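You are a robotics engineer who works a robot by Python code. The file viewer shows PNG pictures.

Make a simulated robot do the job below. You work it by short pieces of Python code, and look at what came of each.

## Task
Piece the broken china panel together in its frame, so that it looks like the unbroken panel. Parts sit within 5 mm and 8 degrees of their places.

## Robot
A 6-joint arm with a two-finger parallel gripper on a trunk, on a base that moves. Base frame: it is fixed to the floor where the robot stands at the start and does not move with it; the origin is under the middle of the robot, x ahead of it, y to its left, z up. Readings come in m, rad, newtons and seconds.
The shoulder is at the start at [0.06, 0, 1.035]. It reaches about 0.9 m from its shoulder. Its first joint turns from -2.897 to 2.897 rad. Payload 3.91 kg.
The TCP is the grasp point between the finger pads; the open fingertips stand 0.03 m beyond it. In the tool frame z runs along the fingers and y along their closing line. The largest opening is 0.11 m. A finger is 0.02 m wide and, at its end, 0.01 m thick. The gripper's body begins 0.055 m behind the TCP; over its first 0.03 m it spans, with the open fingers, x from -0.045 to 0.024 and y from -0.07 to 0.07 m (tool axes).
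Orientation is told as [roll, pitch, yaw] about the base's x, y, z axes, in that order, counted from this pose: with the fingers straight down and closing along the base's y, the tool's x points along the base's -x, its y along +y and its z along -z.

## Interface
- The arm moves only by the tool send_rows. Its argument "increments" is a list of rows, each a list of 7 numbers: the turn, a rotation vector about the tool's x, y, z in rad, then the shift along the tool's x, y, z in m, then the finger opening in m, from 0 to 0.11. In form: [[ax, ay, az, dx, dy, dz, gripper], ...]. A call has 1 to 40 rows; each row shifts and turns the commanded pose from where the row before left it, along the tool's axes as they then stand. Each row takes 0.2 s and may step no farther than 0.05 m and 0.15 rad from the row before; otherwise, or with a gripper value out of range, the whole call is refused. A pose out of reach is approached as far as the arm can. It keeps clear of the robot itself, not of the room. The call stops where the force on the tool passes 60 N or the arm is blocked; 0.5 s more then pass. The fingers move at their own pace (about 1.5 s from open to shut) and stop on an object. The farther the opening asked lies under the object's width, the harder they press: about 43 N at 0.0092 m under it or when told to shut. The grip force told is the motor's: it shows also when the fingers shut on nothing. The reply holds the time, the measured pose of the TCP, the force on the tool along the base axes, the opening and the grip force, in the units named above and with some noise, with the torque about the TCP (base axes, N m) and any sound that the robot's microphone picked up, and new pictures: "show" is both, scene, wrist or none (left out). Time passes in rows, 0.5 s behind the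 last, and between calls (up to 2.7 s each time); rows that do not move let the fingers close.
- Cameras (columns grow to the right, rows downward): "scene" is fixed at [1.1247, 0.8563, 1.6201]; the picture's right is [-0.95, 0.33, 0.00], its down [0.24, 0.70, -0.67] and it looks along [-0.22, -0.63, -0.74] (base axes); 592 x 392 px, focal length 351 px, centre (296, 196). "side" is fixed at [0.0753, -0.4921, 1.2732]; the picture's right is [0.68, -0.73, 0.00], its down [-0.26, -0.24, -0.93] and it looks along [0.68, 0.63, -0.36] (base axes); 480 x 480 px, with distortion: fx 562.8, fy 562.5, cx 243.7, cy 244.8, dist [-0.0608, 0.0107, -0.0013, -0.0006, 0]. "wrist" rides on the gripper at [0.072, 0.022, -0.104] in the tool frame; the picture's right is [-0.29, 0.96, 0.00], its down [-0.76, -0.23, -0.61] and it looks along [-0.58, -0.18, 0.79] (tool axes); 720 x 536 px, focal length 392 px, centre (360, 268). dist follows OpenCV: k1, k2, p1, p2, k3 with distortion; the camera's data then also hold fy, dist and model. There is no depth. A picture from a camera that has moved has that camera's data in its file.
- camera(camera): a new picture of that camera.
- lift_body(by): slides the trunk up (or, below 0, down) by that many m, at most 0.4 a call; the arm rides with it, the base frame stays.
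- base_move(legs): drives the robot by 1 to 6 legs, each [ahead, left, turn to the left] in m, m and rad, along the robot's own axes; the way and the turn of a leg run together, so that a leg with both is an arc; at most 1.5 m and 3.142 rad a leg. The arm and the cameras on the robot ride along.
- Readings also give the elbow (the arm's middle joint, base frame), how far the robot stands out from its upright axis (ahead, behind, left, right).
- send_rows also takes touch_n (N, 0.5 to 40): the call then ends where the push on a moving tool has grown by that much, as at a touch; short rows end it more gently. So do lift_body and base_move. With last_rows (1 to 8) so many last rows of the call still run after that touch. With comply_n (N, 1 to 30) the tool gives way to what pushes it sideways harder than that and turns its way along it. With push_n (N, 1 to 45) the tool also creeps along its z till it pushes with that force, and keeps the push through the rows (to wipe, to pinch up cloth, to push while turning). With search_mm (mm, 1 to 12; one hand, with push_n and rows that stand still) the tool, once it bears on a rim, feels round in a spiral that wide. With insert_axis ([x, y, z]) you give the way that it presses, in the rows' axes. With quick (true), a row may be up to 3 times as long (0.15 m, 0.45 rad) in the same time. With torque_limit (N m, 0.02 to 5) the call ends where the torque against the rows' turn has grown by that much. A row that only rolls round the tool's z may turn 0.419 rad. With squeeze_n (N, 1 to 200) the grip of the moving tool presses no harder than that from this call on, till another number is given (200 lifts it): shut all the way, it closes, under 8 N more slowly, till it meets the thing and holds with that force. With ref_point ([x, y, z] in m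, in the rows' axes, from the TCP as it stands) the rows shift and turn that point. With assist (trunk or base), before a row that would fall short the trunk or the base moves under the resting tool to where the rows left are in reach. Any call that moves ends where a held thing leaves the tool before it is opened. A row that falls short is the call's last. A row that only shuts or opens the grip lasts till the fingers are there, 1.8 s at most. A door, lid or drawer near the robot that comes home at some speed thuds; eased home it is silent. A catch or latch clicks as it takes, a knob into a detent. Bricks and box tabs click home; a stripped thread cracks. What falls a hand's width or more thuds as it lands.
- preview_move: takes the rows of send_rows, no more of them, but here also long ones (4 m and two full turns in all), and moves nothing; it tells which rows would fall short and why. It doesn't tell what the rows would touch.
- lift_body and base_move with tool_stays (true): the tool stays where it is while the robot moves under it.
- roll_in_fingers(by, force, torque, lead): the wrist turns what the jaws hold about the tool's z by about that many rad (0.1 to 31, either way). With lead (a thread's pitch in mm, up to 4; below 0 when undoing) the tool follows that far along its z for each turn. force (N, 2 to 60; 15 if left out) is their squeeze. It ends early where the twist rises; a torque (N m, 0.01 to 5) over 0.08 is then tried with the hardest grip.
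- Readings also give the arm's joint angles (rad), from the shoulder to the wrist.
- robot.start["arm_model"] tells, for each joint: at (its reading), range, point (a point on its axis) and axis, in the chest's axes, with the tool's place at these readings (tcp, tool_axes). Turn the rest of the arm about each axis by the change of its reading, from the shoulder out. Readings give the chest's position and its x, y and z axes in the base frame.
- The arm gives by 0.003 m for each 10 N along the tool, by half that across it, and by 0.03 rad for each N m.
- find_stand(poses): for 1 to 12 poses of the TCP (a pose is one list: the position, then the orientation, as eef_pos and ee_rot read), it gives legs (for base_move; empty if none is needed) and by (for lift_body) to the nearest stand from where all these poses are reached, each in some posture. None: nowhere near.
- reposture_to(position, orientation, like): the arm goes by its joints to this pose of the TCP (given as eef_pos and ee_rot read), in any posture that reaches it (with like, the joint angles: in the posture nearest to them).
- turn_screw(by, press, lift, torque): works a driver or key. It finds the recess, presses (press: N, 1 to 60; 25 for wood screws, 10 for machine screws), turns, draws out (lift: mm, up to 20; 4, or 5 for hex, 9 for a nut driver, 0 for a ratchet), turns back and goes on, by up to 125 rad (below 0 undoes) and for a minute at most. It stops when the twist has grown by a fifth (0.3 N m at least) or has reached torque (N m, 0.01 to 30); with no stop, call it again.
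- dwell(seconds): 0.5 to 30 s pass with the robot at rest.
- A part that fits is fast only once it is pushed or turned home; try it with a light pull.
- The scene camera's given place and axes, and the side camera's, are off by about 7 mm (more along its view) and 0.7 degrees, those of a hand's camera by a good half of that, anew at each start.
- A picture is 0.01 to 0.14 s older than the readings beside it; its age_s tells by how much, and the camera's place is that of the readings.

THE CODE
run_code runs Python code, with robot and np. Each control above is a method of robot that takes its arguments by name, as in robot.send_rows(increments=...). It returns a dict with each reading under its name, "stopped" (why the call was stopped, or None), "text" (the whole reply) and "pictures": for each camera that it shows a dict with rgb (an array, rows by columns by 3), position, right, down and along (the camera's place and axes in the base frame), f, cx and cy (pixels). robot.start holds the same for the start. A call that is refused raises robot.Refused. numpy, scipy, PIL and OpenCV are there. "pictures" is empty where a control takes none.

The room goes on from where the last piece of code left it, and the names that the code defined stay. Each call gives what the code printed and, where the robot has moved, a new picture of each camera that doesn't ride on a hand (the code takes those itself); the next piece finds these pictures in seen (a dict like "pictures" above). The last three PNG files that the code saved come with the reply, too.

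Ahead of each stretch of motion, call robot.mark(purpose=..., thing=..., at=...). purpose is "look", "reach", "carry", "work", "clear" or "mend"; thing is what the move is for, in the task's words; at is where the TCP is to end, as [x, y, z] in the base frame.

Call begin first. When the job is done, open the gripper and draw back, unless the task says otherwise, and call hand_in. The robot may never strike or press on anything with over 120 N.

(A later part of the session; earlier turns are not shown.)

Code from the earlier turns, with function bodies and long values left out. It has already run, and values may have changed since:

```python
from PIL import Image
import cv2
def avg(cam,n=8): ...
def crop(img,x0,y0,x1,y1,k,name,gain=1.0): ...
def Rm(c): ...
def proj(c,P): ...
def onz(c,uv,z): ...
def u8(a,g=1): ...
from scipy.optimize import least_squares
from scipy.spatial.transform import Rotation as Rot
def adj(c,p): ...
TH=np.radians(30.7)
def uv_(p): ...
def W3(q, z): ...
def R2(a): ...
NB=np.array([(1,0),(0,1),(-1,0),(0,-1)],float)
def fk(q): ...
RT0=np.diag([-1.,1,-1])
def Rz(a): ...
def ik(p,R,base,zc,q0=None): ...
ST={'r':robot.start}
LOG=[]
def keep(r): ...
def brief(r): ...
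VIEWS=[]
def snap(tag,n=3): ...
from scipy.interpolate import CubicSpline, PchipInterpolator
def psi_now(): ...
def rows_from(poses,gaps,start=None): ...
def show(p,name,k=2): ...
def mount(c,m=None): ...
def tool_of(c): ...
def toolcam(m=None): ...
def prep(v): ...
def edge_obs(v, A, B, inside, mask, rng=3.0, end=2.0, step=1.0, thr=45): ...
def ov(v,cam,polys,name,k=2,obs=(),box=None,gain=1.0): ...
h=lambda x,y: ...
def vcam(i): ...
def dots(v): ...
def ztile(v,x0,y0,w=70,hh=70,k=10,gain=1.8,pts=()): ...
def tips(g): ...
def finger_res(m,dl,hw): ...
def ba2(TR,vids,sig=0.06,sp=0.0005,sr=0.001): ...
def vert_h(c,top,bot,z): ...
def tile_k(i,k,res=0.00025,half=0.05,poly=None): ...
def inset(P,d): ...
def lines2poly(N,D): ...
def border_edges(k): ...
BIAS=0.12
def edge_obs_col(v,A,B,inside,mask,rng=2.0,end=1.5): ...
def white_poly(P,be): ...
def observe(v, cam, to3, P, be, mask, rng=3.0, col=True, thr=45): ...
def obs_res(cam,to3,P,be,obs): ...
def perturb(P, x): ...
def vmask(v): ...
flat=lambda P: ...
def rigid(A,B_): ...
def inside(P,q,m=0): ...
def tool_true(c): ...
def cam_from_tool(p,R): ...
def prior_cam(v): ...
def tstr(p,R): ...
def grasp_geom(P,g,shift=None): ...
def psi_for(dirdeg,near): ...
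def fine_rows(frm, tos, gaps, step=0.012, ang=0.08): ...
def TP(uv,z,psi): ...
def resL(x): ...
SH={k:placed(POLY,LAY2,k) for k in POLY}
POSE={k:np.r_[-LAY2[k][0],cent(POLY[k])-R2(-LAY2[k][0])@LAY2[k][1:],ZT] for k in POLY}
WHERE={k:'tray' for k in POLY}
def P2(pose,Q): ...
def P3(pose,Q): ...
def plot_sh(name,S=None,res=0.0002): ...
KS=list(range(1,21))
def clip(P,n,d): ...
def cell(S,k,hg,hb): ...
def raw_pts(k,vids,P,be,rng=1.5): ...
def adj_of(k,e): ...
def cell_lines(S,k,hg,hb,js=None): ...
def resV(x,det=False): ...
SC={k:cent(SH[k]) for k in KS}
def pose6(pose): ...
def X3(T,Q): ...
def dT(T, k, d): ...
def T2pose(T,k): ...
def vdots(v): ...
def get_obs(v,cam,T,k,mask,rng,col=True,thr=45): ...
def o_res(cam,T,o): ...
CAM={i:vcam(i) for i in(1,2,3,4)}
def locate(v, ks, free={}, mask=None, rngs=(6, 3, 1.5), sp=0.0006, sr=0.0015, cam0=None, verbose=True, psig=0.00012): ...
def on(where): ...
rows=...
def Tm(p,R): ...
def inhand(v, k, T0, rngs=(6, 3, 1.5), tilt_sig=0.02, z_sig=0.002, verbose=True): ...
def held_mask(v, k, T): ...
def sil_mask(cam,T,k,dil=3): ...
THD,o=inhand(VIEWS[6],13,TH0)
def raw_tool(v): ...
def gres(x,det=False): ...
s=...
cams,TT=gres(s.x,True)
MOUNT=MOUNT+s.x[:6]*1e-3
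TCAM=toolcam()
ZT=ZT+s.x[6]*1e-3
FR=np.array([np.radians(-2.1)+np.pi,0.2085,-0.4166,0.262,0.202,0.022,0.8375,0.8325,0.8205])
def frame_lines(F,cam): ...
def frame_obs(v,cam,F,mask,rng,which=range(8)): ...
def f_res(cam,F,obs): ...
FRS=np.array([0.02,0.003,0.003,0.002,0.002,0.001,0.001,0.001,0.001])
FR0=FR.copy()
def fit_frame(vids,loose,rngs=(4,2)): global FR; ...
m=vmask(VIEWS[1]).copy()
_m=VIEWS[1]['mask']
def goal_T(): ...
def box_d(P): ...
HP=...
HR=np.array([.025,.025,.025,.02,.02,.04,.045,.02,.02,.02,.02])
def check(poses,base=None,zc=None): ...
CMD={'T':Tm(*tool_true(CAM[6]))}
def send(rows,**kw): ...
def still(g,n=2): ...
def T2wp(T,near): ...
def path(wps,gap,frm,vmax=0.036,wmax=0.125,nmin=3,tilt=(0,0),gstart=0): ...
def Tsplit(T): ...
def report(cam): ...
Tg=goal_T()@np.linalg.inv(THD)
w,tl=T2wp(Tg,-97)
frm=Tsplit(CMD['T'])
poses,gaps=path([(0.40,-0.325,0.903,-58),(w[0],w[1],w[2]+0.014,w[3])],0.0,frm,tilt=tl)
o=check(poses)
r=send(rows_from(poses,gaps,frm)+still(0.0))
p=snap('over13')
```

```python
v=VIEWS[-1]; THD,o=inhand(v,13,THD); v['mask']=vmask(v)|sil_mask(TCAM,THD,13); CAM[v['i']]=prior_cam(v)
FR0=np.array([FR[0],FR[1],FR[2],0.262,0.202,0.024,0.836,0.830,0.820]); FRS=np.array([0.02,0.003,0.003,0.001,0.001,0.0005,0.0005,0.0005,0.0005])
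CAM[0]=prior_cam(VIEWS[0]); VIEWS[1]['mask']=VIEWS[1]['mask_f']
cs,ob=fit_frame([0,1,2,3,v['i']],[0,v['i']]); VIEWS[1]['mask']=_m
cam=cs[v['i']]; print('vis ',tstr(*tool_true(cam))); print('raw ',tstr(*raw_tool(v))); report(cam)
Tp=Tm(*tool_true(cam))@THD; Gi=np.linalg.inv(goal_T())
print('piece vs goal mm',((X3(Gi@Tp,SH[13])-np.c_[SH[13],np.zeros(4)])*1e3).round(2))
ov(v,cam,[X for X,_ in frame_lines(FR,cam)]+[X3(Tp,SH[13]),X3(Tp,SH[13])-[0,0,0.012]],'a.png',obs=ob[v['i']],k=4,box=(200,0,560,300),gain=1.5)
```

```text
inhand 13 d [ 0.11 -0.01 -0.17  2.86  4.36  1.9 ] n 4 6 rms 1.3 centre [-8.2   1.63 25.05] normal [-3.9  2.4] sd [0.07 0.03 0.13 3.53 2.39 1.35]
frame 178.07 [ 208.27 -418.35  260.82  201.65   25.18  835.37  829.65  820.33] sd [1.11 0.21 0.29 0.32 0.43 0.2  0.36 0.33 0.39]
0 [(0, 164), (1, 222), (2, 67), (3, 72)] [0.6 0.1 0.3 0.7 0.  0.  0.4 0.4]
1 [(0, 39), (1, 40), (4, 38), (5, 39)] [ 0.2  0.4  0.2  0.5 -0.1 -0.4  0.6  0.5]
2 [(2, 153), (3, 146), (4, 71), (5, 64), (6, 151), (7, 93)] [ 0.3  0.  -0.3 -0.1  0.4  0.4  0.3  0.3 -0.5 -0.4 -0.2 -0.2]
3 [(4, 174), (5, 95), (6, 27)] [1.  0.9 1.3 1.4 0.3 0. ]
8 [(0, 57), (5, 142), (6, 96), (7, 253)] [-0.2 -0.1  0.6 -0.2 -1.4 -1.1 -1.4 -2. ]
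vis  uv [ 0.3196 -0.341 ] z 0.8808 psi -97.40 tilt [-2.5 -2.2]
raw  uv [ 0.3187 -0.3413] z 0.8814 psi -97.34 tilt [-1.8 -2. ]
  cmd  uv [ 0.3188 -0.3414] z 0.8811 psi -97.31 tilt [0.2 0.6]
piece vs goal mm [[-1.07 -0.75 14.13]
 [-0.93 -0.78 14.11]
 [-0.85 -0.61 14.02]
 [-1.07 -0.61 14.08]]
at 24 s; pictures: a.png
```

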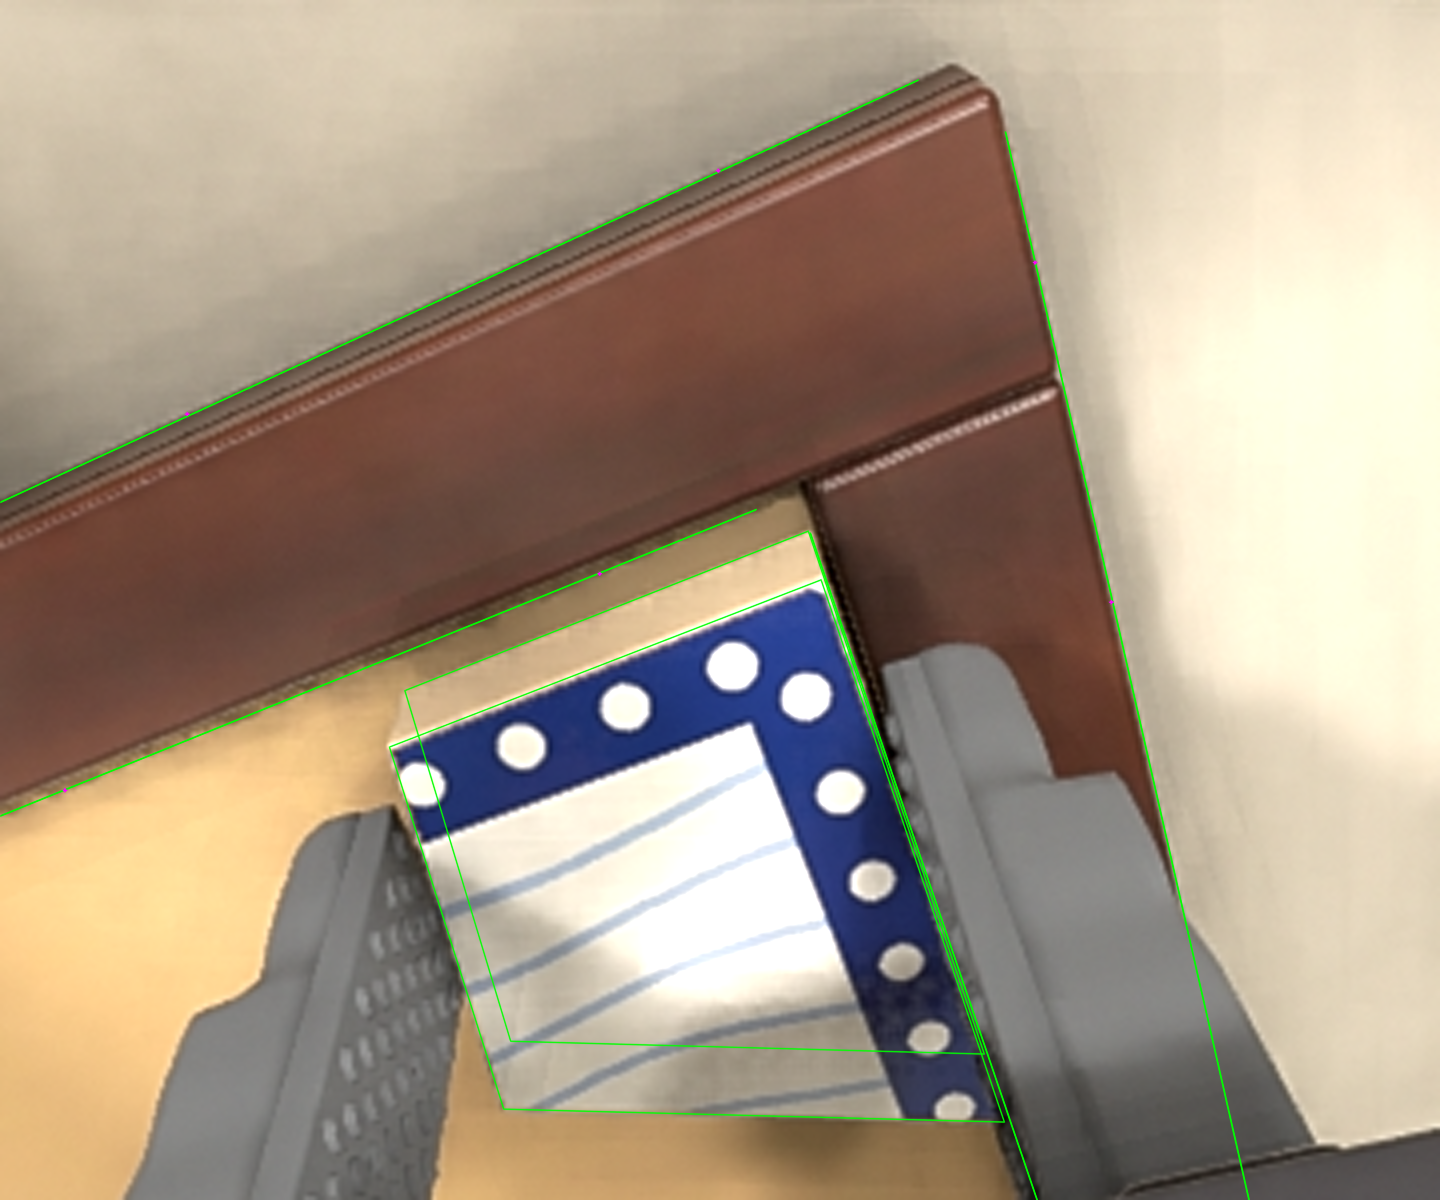

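```python
def orthoF(cam,v,x0,x1,y0,y1,z,res):
    xs=x0+res*(np.arange(int(round((x1-x0)/res)))+.5); ys=y1-res*(np.arange(int(round((y1-y0)/res)))+.5); X,Y=np.meshgrid(xs,ys)
    P=W3(P2(FR,np.stack([X.ravel(),Y.ravel()],1)),z); uv=(proj(cam,P)-.5).astype(np.float32)
    return cv2.remap(v['rgb'].astype(np.float32),uv[:,0].reshape(X.shape),uv[:,1].reshape(X.shape),cv2.INTER_CUBIC)
o_=orthoF(cam,v,-0.165,-0.085,-0.135,-0.075,0.8355,0.00005); im=u8(o_,2.0)
for x in np.arange(-0.16,-0.085,0.005): cv2.line(im,(int((x+.165)/5e-5),0),(int((x+.165)/5e-5),25),(0,255,0),1); cv2.putText(im,'%d'%round(x*1e3),(int((x+.165)/5e-5)-20,45),0,0.5,(0,255,0),1)
for y in np.arange(-0.13,-0.075,0.005): cv2.line(im,(1575,int((-.075-y)/5e-5)),(1600,int((-.075-y)/5e-5)),(0,255,0),1); cv2.putText(im,'%d'%round(y*1e3),(1525,int((-.075-y)/5e-5)+5),0,0.5,(0,255,0),1)
Image.fromarray(im).save('a.png')
print('camera in frame coords',((uv_(cam['position'])-FR[1:3])@R2(FR[0])).round(4),cam['position'][2])
pr=orthoF(cam,v,-0.125,-0.1,-0.129,-0.098,0.8355,0.0002).mean(1)
print([(round(-98-0.2*i-.1,1),*map(int,c)) for i,c in enumerate(pr) if i<35 or i>120])
```

```text
camera in frame coords [-0.1339 -0.1498] 0.9840468602700918
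[(-98.1, 106, 87, 63), (-98.3, 106, 87, 63), (-98.5, 105, 87, 63), (-98.7, 105, 86, 62), (-98.9, 104, 86, 62), (-99.1, 104, 85, 61), (-99.3, 103, 85, 61), (-99.5, 102, 84, 61), (-99.7, 102, 84, 60), (-99.9, 101, 83, 60), (-100.1, 100, 82, 60), (-100.3, 98, 81, 59), (-100.5, 93, 77, 56), (-100.7, 85, 70, 50), (-100.9, 75, 61, 43), (-101.1, 68, 55, 38), (-101.3, 64, 52, 36), (-101.5, 63, 51, 36), (-101.7, 64, 51, 37), (-101.9, 61, 47, 35), (-102.1, 52, 37, 26), (-102.3, 45, 28, 19), (-102.5, 47, 28, 20), (-102.7, 56, 35, 28), (-102.9, 64, 42, 35), (-103.1, 68, 45, 38), (-103.3, 67, 45, 38), (-103.5, 66, 44, 37), (-103.7, 66, 44, 37), (-103.9, 65, 44, 37), (-104.1, 65, 44, 37), (-104.3, 64, 44, 37), (-104.5, 63, 44, 36), (-104.7, 63, 44, 36), (-104.9, 62, 44, 36), (-122.3, 82, 52, 42), (-122.5, 82, 52, 42), (-122.7, 82, 53, 42), (-122.9, 83, 53, 42), (-123.1, 83, 53, 42), (-123.3, 83, 53, 42), (-123.5, 83, 52, 42), (-123.7, 82, 52, 42), (-123.9, 80, 51, 41), (-124.1, 80, 51, 41), (-124.3, 85, 57, 48), (-124.5, 98, 71, 62), (-124.7, 103, 75, 66), (-124.9, 97, 68, 58), (-125.1, 93, 63, 53), (-125.3, 86, 55, 44), (-125.5, 74, 44, 32), (-125.7, 72, 45, 33), (-125.9, 85, 61, 49), (-126.1, 97, 76, 65), (-126.3, 96, 78, 67), (-126.5, 82, 65, 55), (-126.7, 62, 47, 37), (-126.9, 65, 51, 42), (-127.1, 80, 67, 58), (-127.3, 81, 68, 59), (-127.5, 76, 64, 55), (-127.7, 71, 59, 50), (-127.9, 65, 54, 45), (-128.1, 65, 55, 46), (-128.3, 83, 74, 64), (-128.5, 104, 97, 87), (-128.7, 109, 102, 92), (-128.9, 107, 100, 90)]
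at 24 s; pictures: a.png
```

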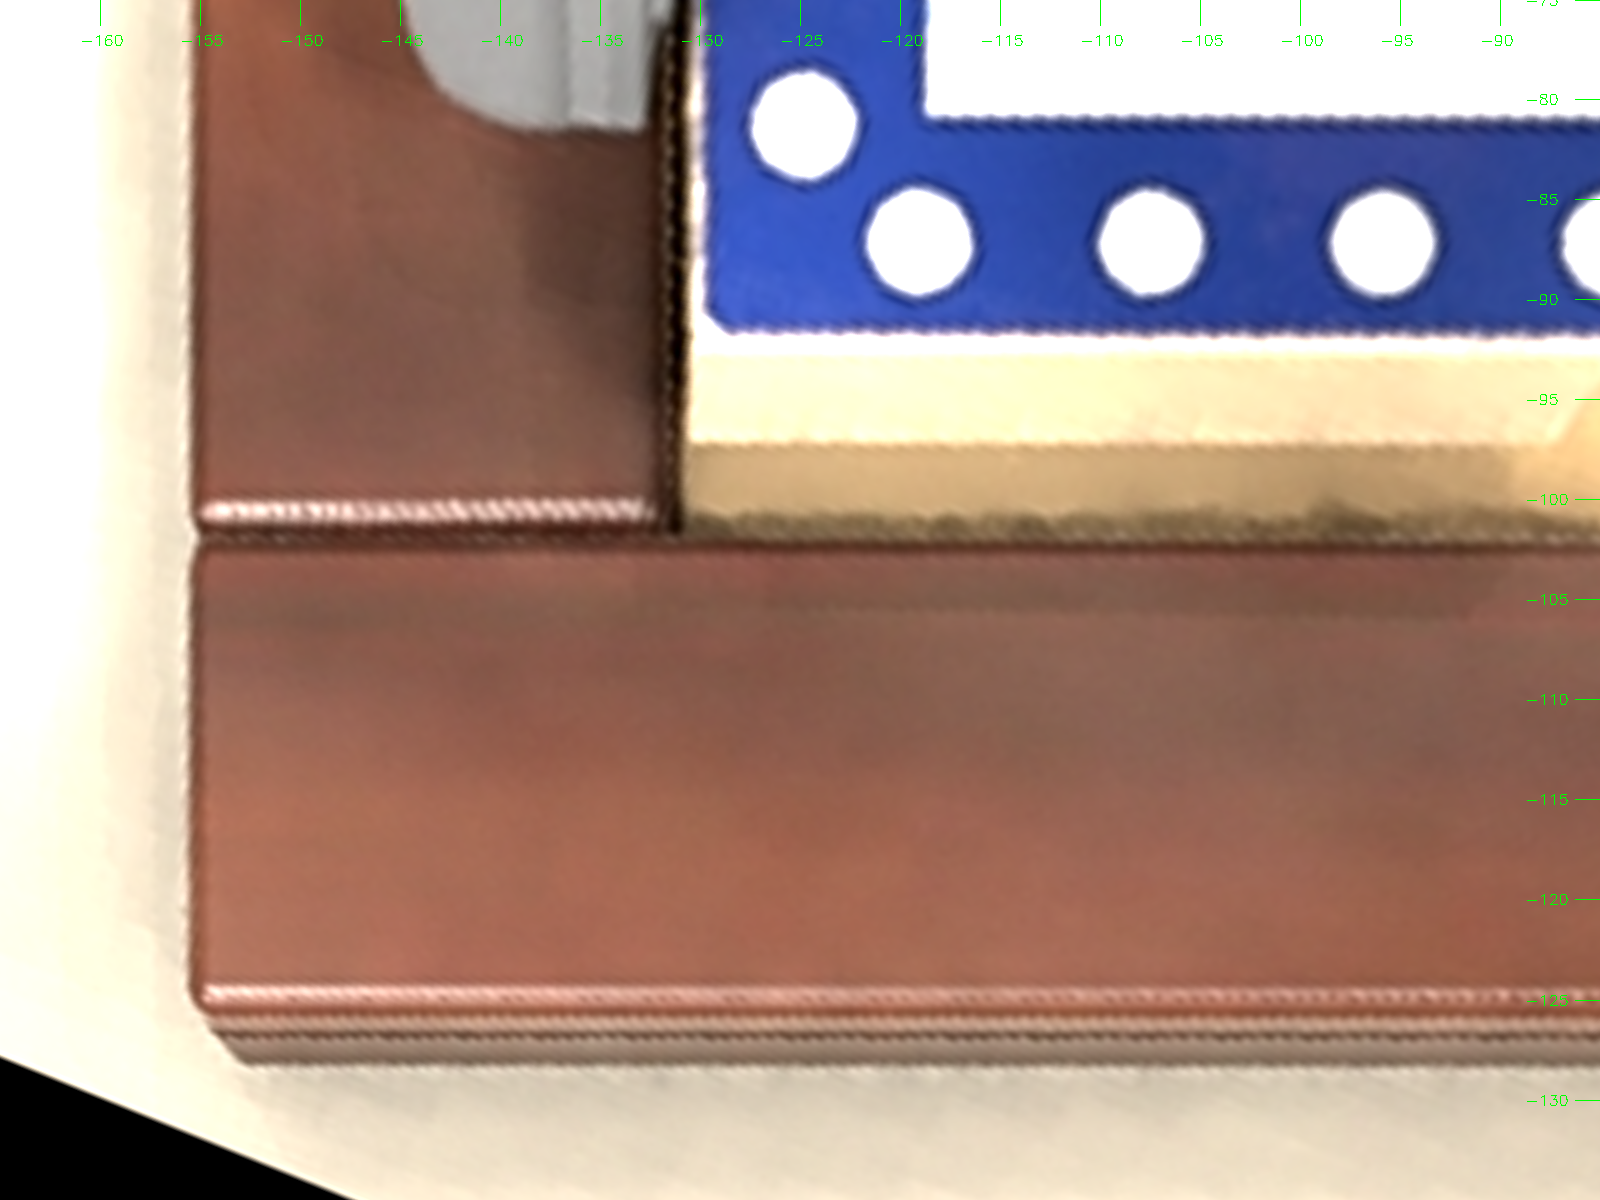

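```python
_fo=frame_obs
def frame_obs(v,cam,F,mask,rng,which=range(8)):
    out=_fo(v,cam,F,mask,rng,which)
    for o in out:
        if o['e']%2==0:
            dist=np.linalg.norm(onz(cam,o['pts'],F[6])-cam['position'],axis=1).mean(); o['sig']=np.hypot(0.25,0.001*391.8/dist)
        else: o['sig']=0.25
    return out
FR0=np.array([FR[0],FR[1],FR[2],0.263,0.203,0.024,0.836,0.830,0.820]); FRS=np.array([0.02,0.003,0.003,0.0007,0.0007,0.0001,0.0005,0.0005,0.0005])
VIEWS[1]['mask']=VIEWS[1]['mask_f']; cs,ob=fit_frame([0,1,2,3,v['i']],[0,v['i']]); VIEWS[1]['mask']=_m
cam=cs[v['i']]; print('vis ',tstr(*tool_true(cam))); print('raw ',tstr(*raw_tool(v))); report(cam)
Tp=Tm(*tool_true(cam))@THD; Gi=np.linalg.inv(goal_T())
print('piece vs goal mm',((X3(Gi@Tp,SH[13])-np.c_[SH[13],np.zeros(4)])*1e3).round(2))
```

```text
frame 178.06 [ 208.24 -418.07  262.28  202.59   24.01  836.26  829.78  819.68] sd [1.32 0.21 0.35 0.36 0.46 0.1  0.33 0.4  0.38]
0 [(0, 164), (1, 220), (2, 68), (3, 72)] [-0.  -0.1 -0.2  0.2 -0.5 -0.5  0.1  0.1]
1 [(0, 38), (1, 39), (4, 38), (5, 39)] [-0.5 -0.4  0.1  0.3 -0.8 -0.9  0.2  0.2]
2 [(2, 153), (3, 146), (4, 71), (5, 64), (6, 151), (7, 92)] [-0.  -0.1 -0.3 -0.1 -0.1 -0.2 -0.2 -0.2 -0.3 -0.3 -0.   0. ]
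3 [(4, 177), (5, 93), (6, 27)] [-0.1 -0.2 -0.1 -0.2 -0.2 -0.3]
8 [(0, 58), (5, 140), (6, 84), (7, 252)] [ 0.1  0.1  0.3 -0.2  0.1  0.2 -0.   0. ]
vis  uv [ 0.3191 -0.3415] z 0.8814 psi -97.31 tilt [-1.8 -2.5]
raw  uv [ 0.3187 -0.3413] z 0.8814 psi -97.34 tilt [-1.8 -2. ]
  cmd  uv [ 0.3188 -0.3414] z 0.8811 psi -97.31 tilt [0.2 0.6]
piece vs goal mm [[-0.67 -0.02 14.63]
 [-0.59 -0.04 14.58]
 [-0.55  0.05 14.52]
 [-0.67  0.05 14.6 ]]
at 24 s; pictures: none, as the robot has not moved
```

```python
def place_delta(Ttool,THD,k,dz=0.0,off=(0,0,0),level=0.007):
    # tool pose that puts the piece over its place (dz above), tilt left alone if small
    G=goal_T()@Tm(np.array([0,0,0.]),np.eye(3)); Tp=Ttool@THD
    G=dT(G,k,np.r_[G[:3,:2]@np.array(off[:2]),dz,0,0,off[2]])
    w=Rot.from_matrix(G[:3,:3]@Tp[:3,:3].T).as_rotvec()
    if np.hypot(w[0],w[1])<level: w[:2]=0
    cb=lambda T:X3(T,SC[k])[0]-0.006*T[:3,2]
    Tn=dT(Tp,k,np.r_[0,0,0,w]); Tn[:3,3]+=cb(G)-cb(Tn); return Tn@np.linalg.inv(THD)
def zposes(T,dzs): return [(T[:3,3]+[0,0,d],T[:3,:3]) for d in dzs]
Tt=Tm(*tool_true(cam)); Tn=place_delta(Tt,THD,13); print(tstr(*Tsplit(Tn)))
dz=np.array([11.5,7.5,4.5,2.5,1.3,0.5,-0.2,-0.9,-1.6,-2.3])*1e-3
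rows=rows_from(zposes(Tn,dz),[0.0]*len(dz),Tsplit(Tt))
r=send(rows,touch_n=3); print(r['text']); p=snap('down13'); show(p,'a.png')
```

```text
Traceback (most recent call last):
  File "code40", line 11, in <module>
    Tt=Tm(*tool_true(cam)); Tn=place_delta(Tt,THD,13); print(tstr(*Tsplit(Tn)))
                               ~~~~~~~~~~~^^^^^^^^^^^
  File "code40", line 5, in place_delta
    G=dT(G,k,np.r_[G[:3,:2]@np.array(off[:2]),dz,0,0,off[2]])
  File "code31", line 12, in dT
    c=X3(T,SC[k])[0]; R=Rot.from_rotvec(d[3:]).as_matrix(); T2=np.eye(4); T2[:3,:3]=R@T[:3,:3]; T2[:3,3]=R@(T[:3,3]-c)+c+d[:3]; return T2
                        ~~~~~~~~~~~~~~~^^^^^^^
ValueError: Expected `rot_vec` to have shape (3,) or (N, 3), got (4,)
at 24 s; pictures: none, as the robot has not moved
```

```python
def place_delta(Ttool,THD,k,dz=0.0,off=(0,0,0),level=0.007):
    G=goal_T(); Tp=Ttool@THD
    G=dT(G,k,np.r_[G[:2,:2]@np.array(off[:2]),dz,0,0,off[2]])
    w=Rot.from_matrix(G[:3,:3]@Tp[:3,:3].T).as_rotvec()
    if np.hypot(w[0],w[1])<level: w[:2]=0
    cb=lambda T:X3(T,SC[k])[0]-0.006*T[:3,2]
    Tn=dT(Tp,k,np.r_[0,0,0,w]); Tn[:3,3]+=cb(G)-cb(Tn); return Tn@np.linalg.inv(THD)
Tt=Tm(*tool_true(cam)); Tn=place_delta(Tt,THD,13); print(tstr(*Tsplit(Tn)))
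dz=np.array([11.5,7.5,4.5,2.5,1.3,0.5,-0.2,-0.9,-1.6,-2.3])*1e-3
rows=rows_from(zposes(Tn,dz),[0.0]*len(dz),Tsplit(Tt)); assert np.abs(np.array(rows)[:,:6]).max()<0.01
r=send(rows,touch_n=3); print(r['text']); p=snap('down13'); show(p,'a.png')
```

```text
uv [ 0.3185 -0.3414] z 0.8668 psi -97.20 tilt [-1.8 -2.5]
t 25.7 stop stopped in row 6: the force on the tool changed by as much as was asked; the commanded pose now lies on the row's line, as far along as the tool got tcp [ 0.3165 -0.3404] 0.8701 rot [ 0.    -0.004 -1.16 ] F [0.0, -0.4, -0.3] gap 0.0457 12.2 base [ 0.3305  0.3129 -1.5698] chest 1.1464 
time: 25.7
eef_pos: [0.6894, 0.1679, 0.8701]
ee_rot: [0.0, -0.004, -1.16]
ft_force: [0.0, -0.4, -0.3]
ft_torque: [0.02, 0.0, 0.02]
finger_gap: 0.0457
grip_force: 12.2
joint angles: [0.021, 1.237, 0.0, 0.944, 0.0, 0.955, 0.103]
elbow: [0.564, 0.3956, 1.2932]
joints allow a turn about the tool's z of: [2.793, -2.967]
trunk travel left (down, up): [-0.585, 0.005]
robot x, y, heading: [0.3679, 0.7368, -1.034]
stands out: [0.701, 0.296, 0.296, 0.296]
chest position: [0.3679, 0.7363, 1.1464]
chest axes: [[0.5088, -0.8609, -0.0013], [0.8609, 0.5088, -0.0004], [0.001, -0.0009, 1.0]]
stopped in row 6: the force on the tool changed by as much as was asked; the commanded pose now lies on the row's line, as far along as the tool got
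at 26 s; pictures: scene, side, a.png
```

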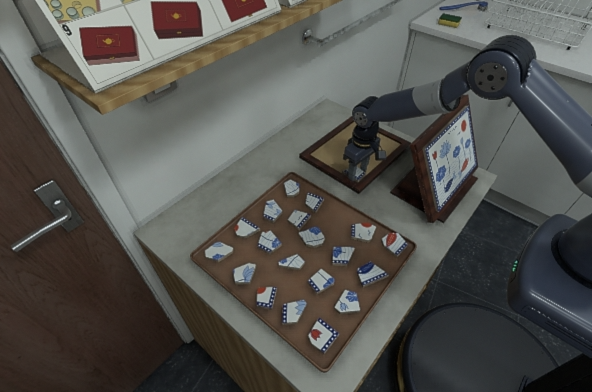

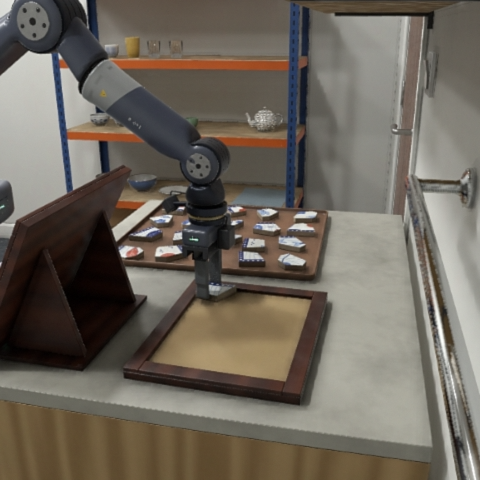

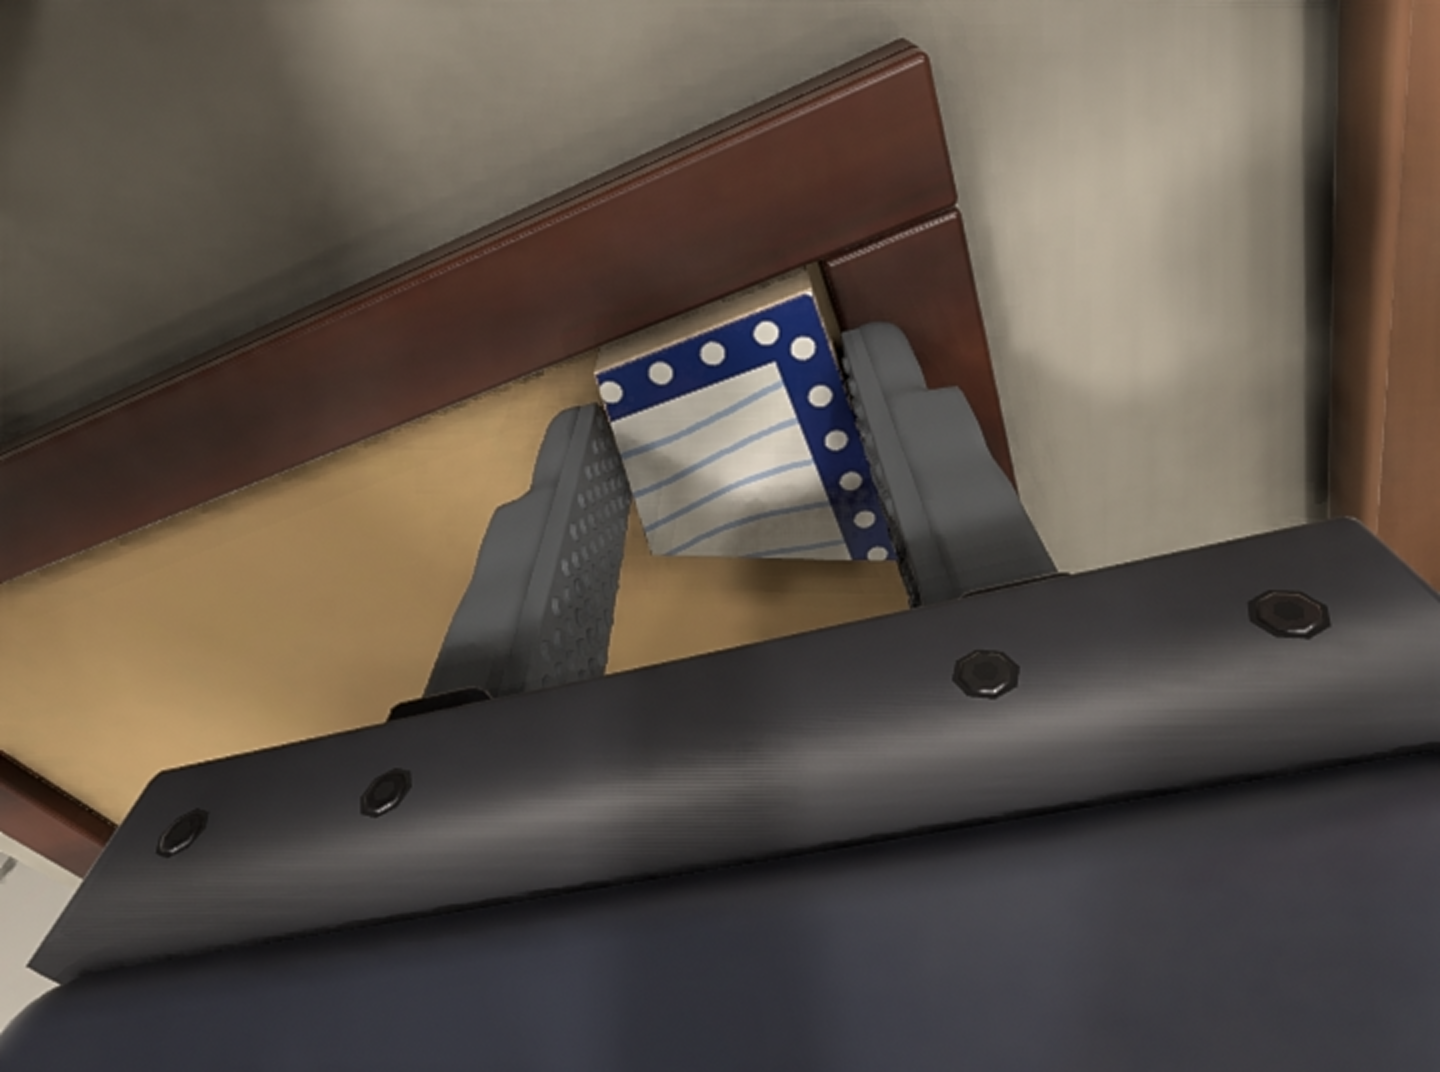

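```python
def frame_locate(v,rngs=(8,4,2),sp=0.0006,sr=0.0017):
    c0=prior_cam(v); cam=c0
    for rng in rngs:
        ob=frame_obs(v,cam,FR,vmask(v),rng)
        s=least_squares(lambda x:np.r_[x,f_res(adj(c0,x*np.r_[[sp]*3,[sr]*3]),FR,ob)],np.zeros(6),loss='soft_l1',f_scale=2); cam=adj(c0,s.x*np.r_[[sp]*3,[sr]*3])
    print([(o['e'],o['N']) for o in ob],f_res(cam,FR,ob).round(1),s.x.round(1)); return cam
CAM[8]=cs[8]
v=VIEWS[-1]; THD,o=inhand(v,13,THD); v['mask']=vmask(v)|sil_mask(TCAM,THD,13); cam=frame_locate(v); CAM[v['i']]=cam
print('vis ',tstr(*tool_true(cam))); print('raw ',tstr(*raw_tool(v)));  print('cam ',tstr(*tool_of(v)))
Tp=Tm(*tool_true(cam))@THD; Gi=np.linalg.inv(goal_T())
print('piece vs goal mm',((X3(Gi@Tp,SH[13])-np.c_[SH[13],np.zeros(4)])*1e3).round(2))
Image.fromarray(u8(orthoF(cam,v,-0.165,-0.075,-0.135,-0.05,0.836,0.00007),2.0)).save('a.png')
D=avg('side',4); crop(D['rgb'],170,250,260,320,14,'b.png',1.8)
```

```text
inhand 13 d [-0.    0.    0.   -0.29 -2.59 -0.03] n 4 6 rms 1.2 centre [-8.2   1.63 25.06] normal [-1.3  2.1] sd [0.08 0.03 0.13 3.43 2.23 1.31]
[(0, 26), (5, 166), (6, 221), (7, 271)] [ 0.3  0.2  0.2 -0.1  0.1  0.1 -0.1  0.2] [ 0.9  0.8 -0.3  0.6 -0.6  0.2]
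vis  uv [ 0.3171 -0.3408] z 0.8692 psi -97.20 tilt [-2.7 -2.8]
raw  uv [ 0.3162 -0.341 ] z 0.8694 psi -97.22 tilt [-3.7 -1.8]
cam  uv [ 0.316  -0.3416] z 0.8688 psi -97.27 tilt [-3.7 -1.9]
piece vs goal mm [[ 1.39 -0.55  2.37]
 [ 1.39 -0.55  2.47]
 [ 1.39 -0.55  2.47]
 [ 1.39 -0.55  2.33]]
at 26 s; pictures: a.png, b.png
```

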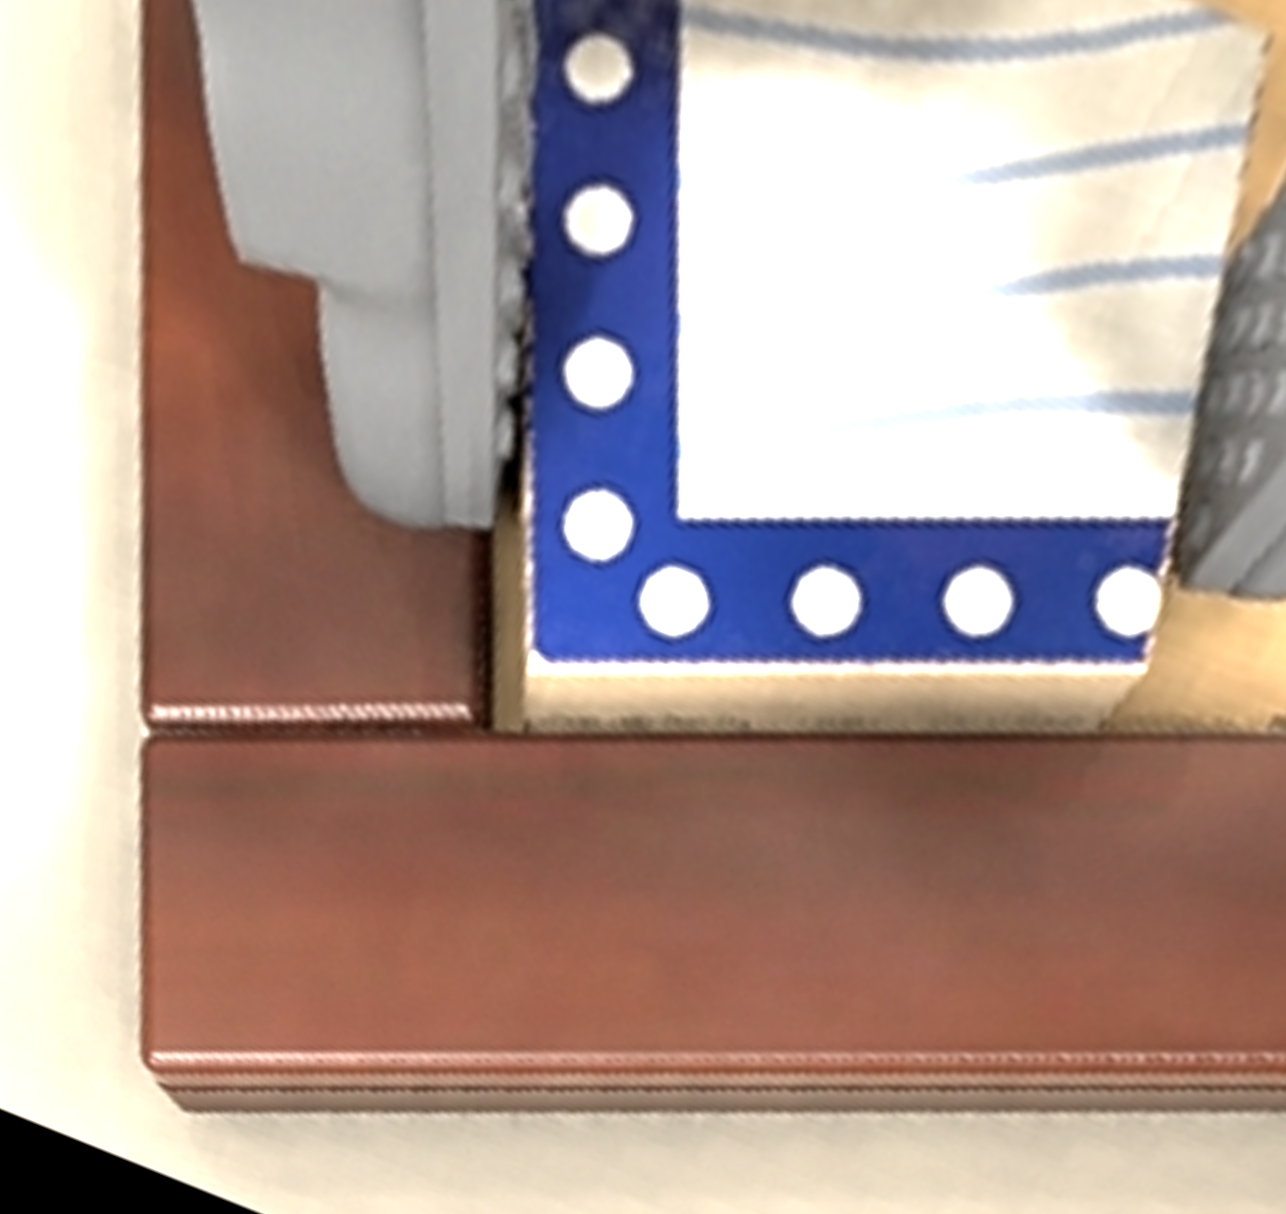

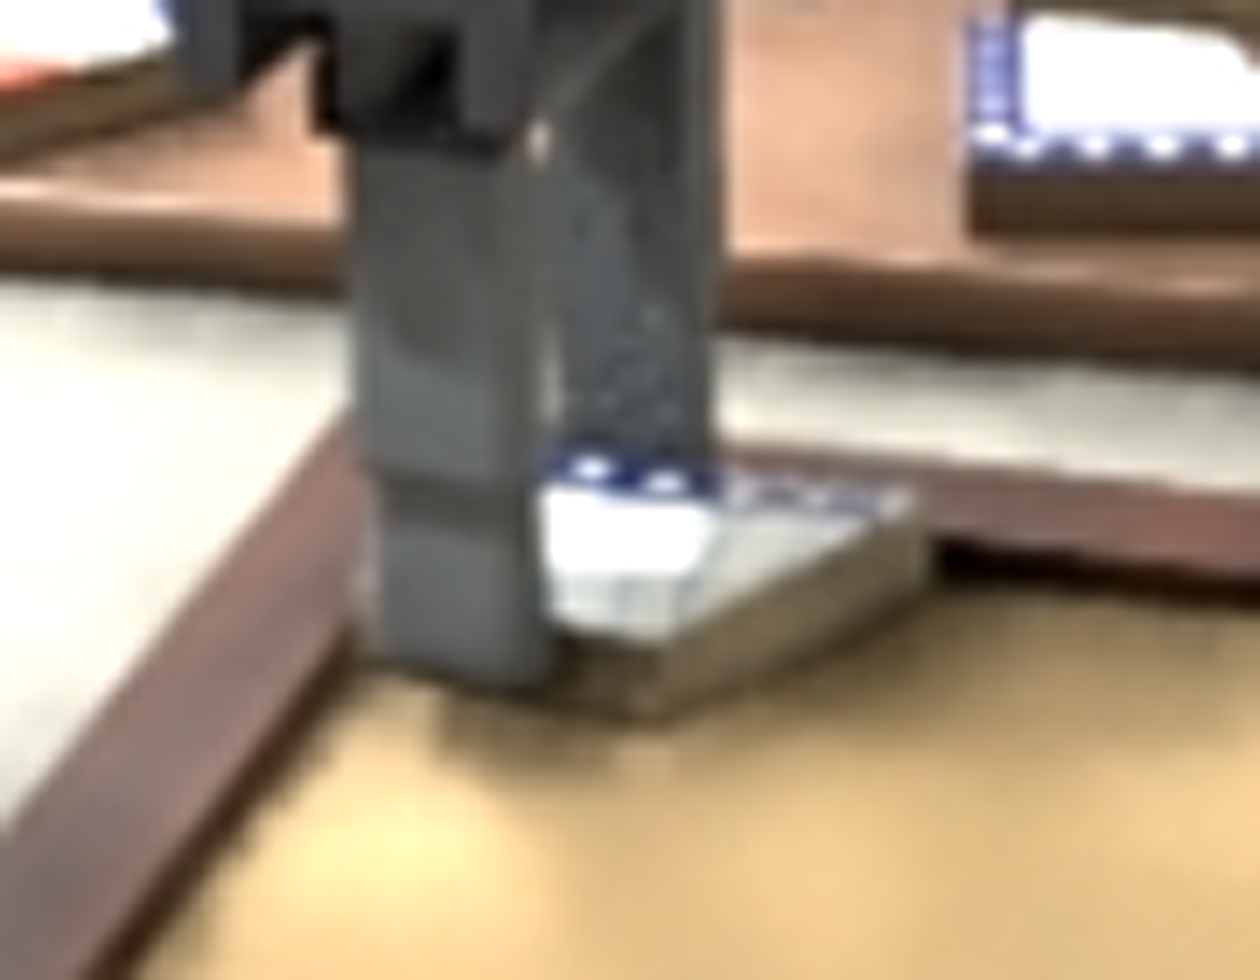

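```python
for L in LOG[-3:]: print(L['time'],L['joint angles'],L['chest position'],L['elbow'],L['ft_force'],L['ft_torque'])
rows=[[0,0,0,0,0,0.0004,0.0]]*9
r=send(rows,touch_n=3); print(r['joint angles'],r['ft_torque']); v=snap('down13b')
THD,o=inhand(v,13,THD); v['mask']=vmask(v)|sil_mask(TCAM,THD,13); cam=frame_locate(v); CAM[v['i']]=cam
print('vis ',tstr(*tool_true(cam))); print('raw ',tstr(*raw_tool(v)))
Tp=Tm(*tool_true(cam))@THD; print('piece vs goal mm',((X3(Gi@Tp,SH[13])-np.c_[SH[13],np.zeros(4)])*1e3).round(2))
```

```text
20.6 [-0.271, 1.119, 0.0, 1.101, 0.009, 0.92, -0.986] [0.3683, 0.7367, 1.1464] [0.6258, 0.4657, 1.3329] [-0.2, -0.3, -0.7] [-0.02, 0.02, -0.02]
23.9 [0.017, 1.215, 0.0, 0.948, 0.0, 0.974, 0.108] [0.368, 0.7363, 1.1464] [0.562, 0.3958, 1.3005] [0.3, 0.4, -1.4] [-0.01, 0.01, 0.0]
25.7 [0.021, 1.237, 0.0, 0.944, 0.0, 0.955, 0.103] [0.3679, 0.7363, 1.1464] [0.564, 0.3956, 1.2932] [0.0, -0.4, -0.3] [0.02, 0.0, 0.02]
t 27.3 stop stopped in row 6: the force on the tool changed by as much as was asked; the commanded pose now lies on the row's line, as far along as the tool got tcp [ 0.317  -0.3414] 0.8689 rot [ 0.    -0.004 -1.16 ] F [-0.2, 0.4, -0.5] gap 0.0457 12.2 base [ 0.3305  0.3129 -1.5698] chest 1.1464 
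[0.019, 1.237, 0.0, 0.942, 0.002, 0.956, 0.103] [0.01, -0.05, -0.01]
inhand 13 d [-0.01  0.    0.01 -0.25 -0.09 -0.07] n 4 6 rms 1.2 centre [-8.21  1.63 25.06] normal [-1.2  1.9] sd [0.08 0.03 0.13 3.41 2.22 1.31]
[(0, 24), (5, 161), (6, 194), (7, 270)] [ 0.1  0.1  0.3 -0.   0.1  0.2 -0.1  0.1] [ 2.4  0.7  0.2  0.3 -0.8  0.3]
vis  uv [ 0.318  -0.3412] z 0.8690 psi -97.20 tilt [-3.4 -3.3]
raw  uv [ 0.3163 -0.3409] z 0.8689 psi -97.22 tilt [-3.9 -2. ]
piece vs goal mm [[ 0.51 -0.12  2.09]
 [ 0.5  -0.11  2.23]
 [ 0.5  -0.12  2.27]
 [ 0.51 -0.12  2.07]]
at 27 s; pictures: scene, side
```

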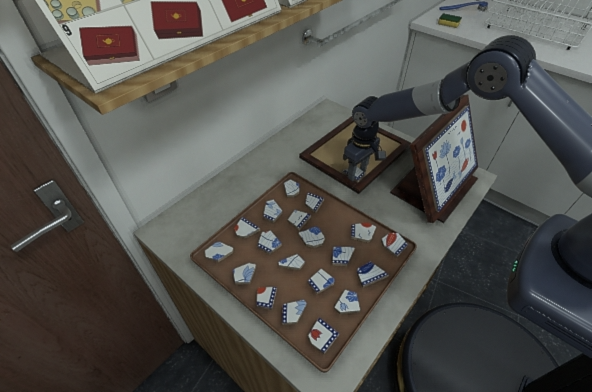

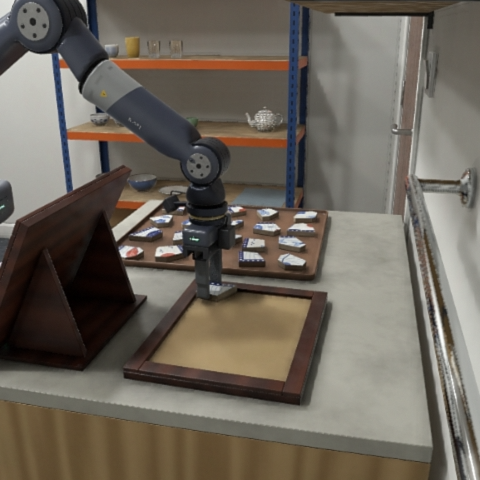

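```python
robot.mark(purpose='clear',thing='bottom-left corner piece of the china panel',at=list(W3((0.318,-0.341),0.90)))
r=send([[0,0,0,0,0,0,0.056]]); v=snap('open13'); show(v,'a.png')
TH2,o=inhand(v,13,THD); v['mask']=vmask(v)|sil_mask(TCAM,TH2,13); cam=frame_locate(v); CAM[v['i']]=cam
print('vis ',tstr(*tool_true(cam))); print('raw ',tstr(*raw_tool(v)))
Tp=Tm(*tool_true(cam))@TH2; print('piece vs goal mm',((X3(Gi@Tp,SH[13])-np.c_[SH[13],np.zeros(4)])*1e3).round(2))
```

```text
t 27.9 stop None tcp [ 0.3166 -0.3415] 0.8691 rot [ 0.    -0.002 -1.16 ] F [-1.2, -0.2, 0.8] gap 0.0567 0.0 base [ 0.3303  0.3129 -1.5698] chest 1.1464 
inhand 13 d [ 0.24  0.33  0.13 -4.41  0.34 -1.48] n 4 6 rms 1.2 centre [-7.97  1.96 25.19] normal [-1.6 -2.5] sd [0.08 0.03 0.13 3.24 2.07 1.31]
[(0, 25), (5, 129), (6, 197), (7, 271)] [ 0.   0.   0.3 -0.   0.1  0.2 -0.1  0.2] [ 2.4  0.7  0.3  0.3 -0.7  0.2]
vis  uv [ 0.3175 -0.3414] z 0.8693 psi -97.21 tilt [-2.3 -2.4]
raw  uv [ 0.3159 -0.341 ] z 0.8691 psi -97.23 tilt [-2.7 -1.1]
piece vs goal mm [[ 0.64 -0.19  2.19]
 [ 0.58 -0.18  2.24]
 [ 0.55 -0.25  2.45]
 [ 0.64 -0.25  2.34]]
at 28 s; pictures: scene, side, a.png
```

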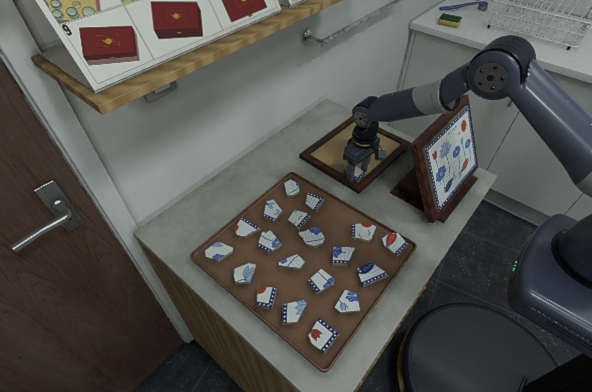

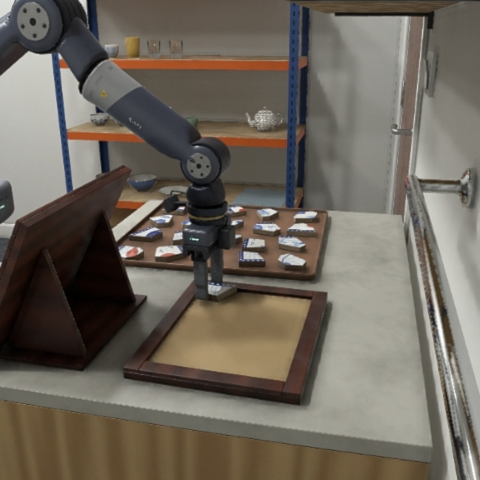

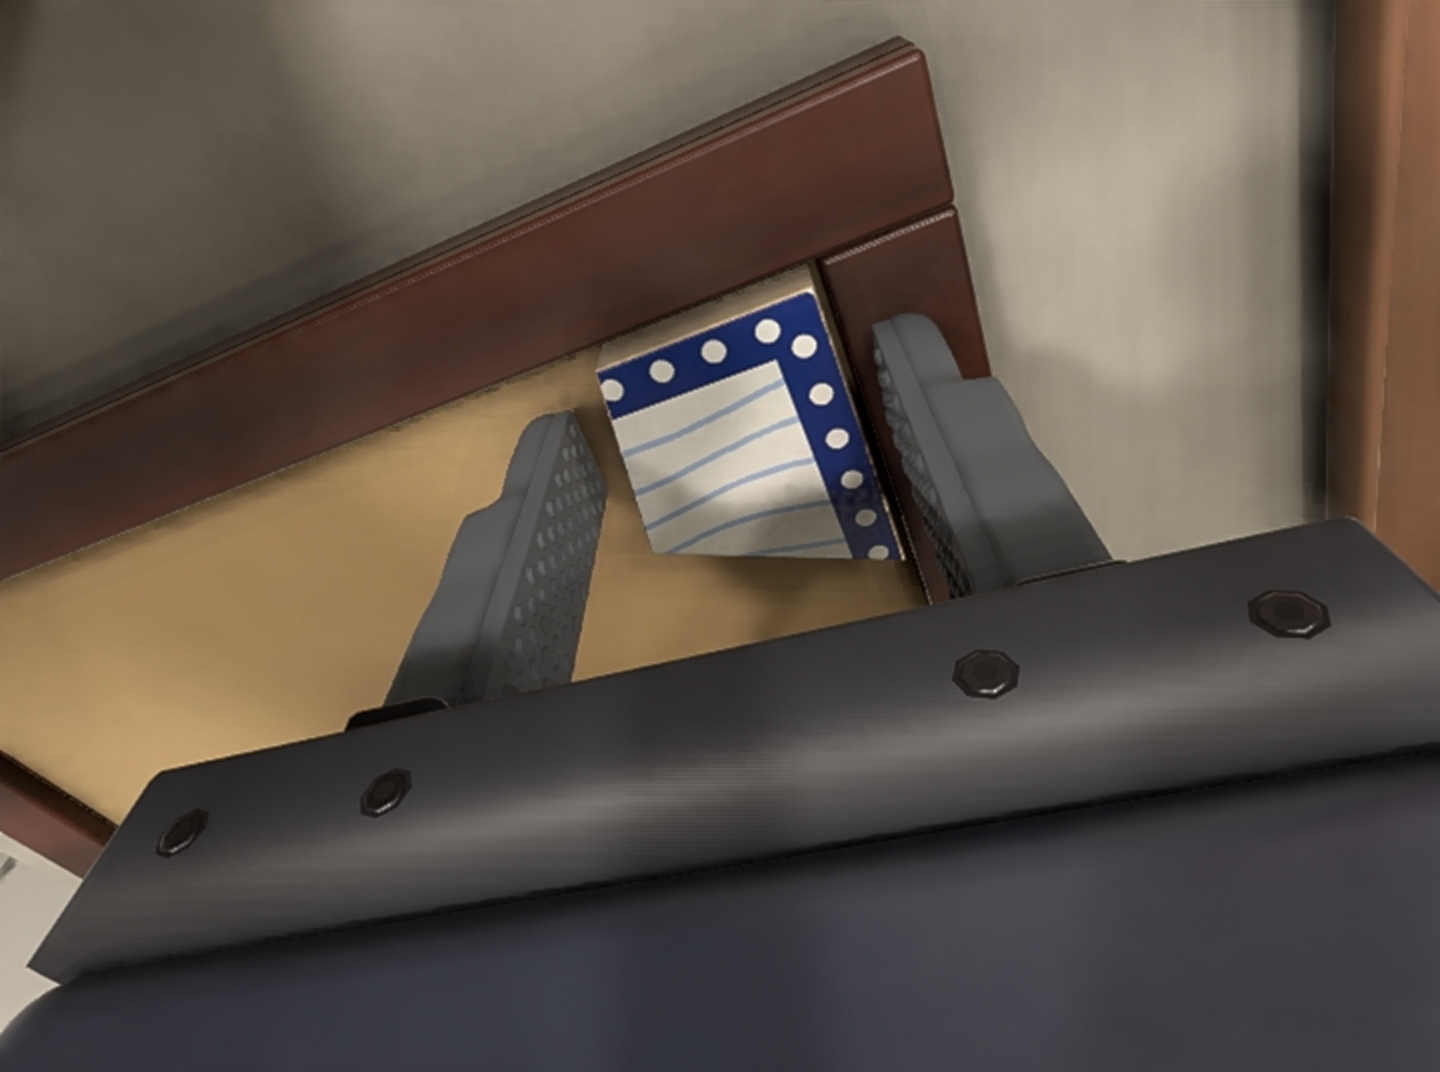

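```python
FR0=np.array([FR[0],FR[1],FR[2],0.263,0.203,0.024,0.8378,0.832,0.820]); FRS=np.array([0.02,0.003,0.003,0.0007,0.0007,0.0001,0.0003,0.0002,0.0005])
for i in(8,9,10,11): CAM[i]=prior_cam(VIEWS[i])
VIEWS[1]['mask']=VIEWS[1]['mask_f']; cs,ob=fit_frame([0,1,2,3,8,9,10,11],[0,8,9,10,11],rngs=(8,4,2)); VIEWS[1]['mask']=_m
for i in(8,9,10,11): CAM[i]=cs[i]; print(i,'vis',tstr(*tool_true(cs[i])),' raw',tstr(*raw_tool(VIEWS[i])))
Tp=Tm(*tool_true(cs[11]))@TH2; Gi=np.linalg.inv(goal_T()); print(((X3(Gi@Tp,SH[13])-np.c_[SH[13],np.zeros(4)])*1e3).round(2))
POSE[13]=T2pose(Tp,13); POSE[13][3]=FR[7]+0.012; WHERE[13]='frame'
for z in(0,0.1): print(z,uv_(onz(CAM[1],[h(470,80),h(545,40),h(560,38),h(640,0)],z)).round(3))
print(uv_(onz(CAM[1],[h(277,157),h(695,0)],0.82)).round(4))
crop(VIEWS[1]['rgb'],200,0,380,70,8,'a.png',1.6)
S=avg('scene',3); crop(S['rgb'],350,260,592,392,6,'b.png',2.0)
```

```text
frame 178.1 [ 208.43 -417.52  261.79  201.68   23.91  837.29  831.8   819.73] sd [0.96 0.21 0.32 0.37 0.5  0.11 0.31 0.23 0.36]
0 [(0, 163), (1, 219), (2, 66), (3, 71)] [ 0.4  0.3 -0.2  0.2 -0.9 -0.8 -0.1 -0.1]
1 [(0, 38), (1, 40), (4, 39), (5, 39)] [-0.9 -0.7 -0.   0.2 -1.  -1.1  0.3  0.1]
2 [(2, 152), (3, 146), (4, 71), (5, 64), (6, 151), (7, 92)] [-1.  -1.  -0.1 -0.1  0.3  0.4 -0.4 -0.6  0.1  0.2  0.4  0.3]
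3 [(4, 174), (5, 93), (6, 26)] [ 0.5  0.7 -0.2 -0.6  0.1  0.1]
8 [(0, 56), (5, 139), (6, 80), (7, 252)] [-0.6 -0.6  0.4 -0.2  0.2  0.3  0.1 -0.1]
9 [(5, 166), (6, 223), (7, 270)] [ 0.3 -0.1  0.3  0.4 -0.   0.1]
10 [(5, 159), (6, 188), (7, 269)] [ 0.3 -0.1  0.4  0.5 -0.   0.1]
11 [(5, 129), (6, 192), (7, 271)] [ 0.3 -0.1  0.4  0.5 -0.   0.1]
8 vis uv [ 0.319  -0.3413] z 0.8822 psi -97.30 tilt [-2.7 -1.4]  raw uv [ 0.3187 -0.3413] z 0.8814 psi -97.34 tilt [-1.8 -2. ]
9 vis uv [ 0.3171 -0.3407] z 0.8695 psi -97.19 tilt [-3.1 -2.2]  raw uv [ 0.3162 -0.341 ] z 0.8694 psi -97.22 tilt [-3.7 -1.8]
10 vis uv [ 0.3179 -0.3412] z 0.8691 psi -97.17 tilt [-3.6 -3. ]  raw uv [ 0.3163 -0.3409] z 0.8689 psi -97.22 tilt [-3.9 -2. ]
11 vis uv [ 0.3175 -0.3413] z 0.8693 psi -97.19 tilt [-2.3 -2.2]  raw uv [ 0.3159 -0.341 ] z 0.8691 psi -97.23 tilt [-2.7 -1.1]
[[0.82 0.35 0.26]
 [0.77 0.36 0.3 ]
 [0.74 0.31 0.51]
 [0.82 0.31 0.4 ]]
0 [[-0.113 -0.035]
 [ 0.014 -0.021]
 [ 0.035 -0.025]
 [ 0.161 -0.016]]
0.1 [[-0.083 -0.031]
 [ 0.034 -0.018]
 [ 0.054 -0.022]
 [ 0.171 -0.013]]
[[ 0.0051 -0.002 ]
 [ 0.2678 -0.0006]]
at 28 s; pictures: a.png, b.png
```

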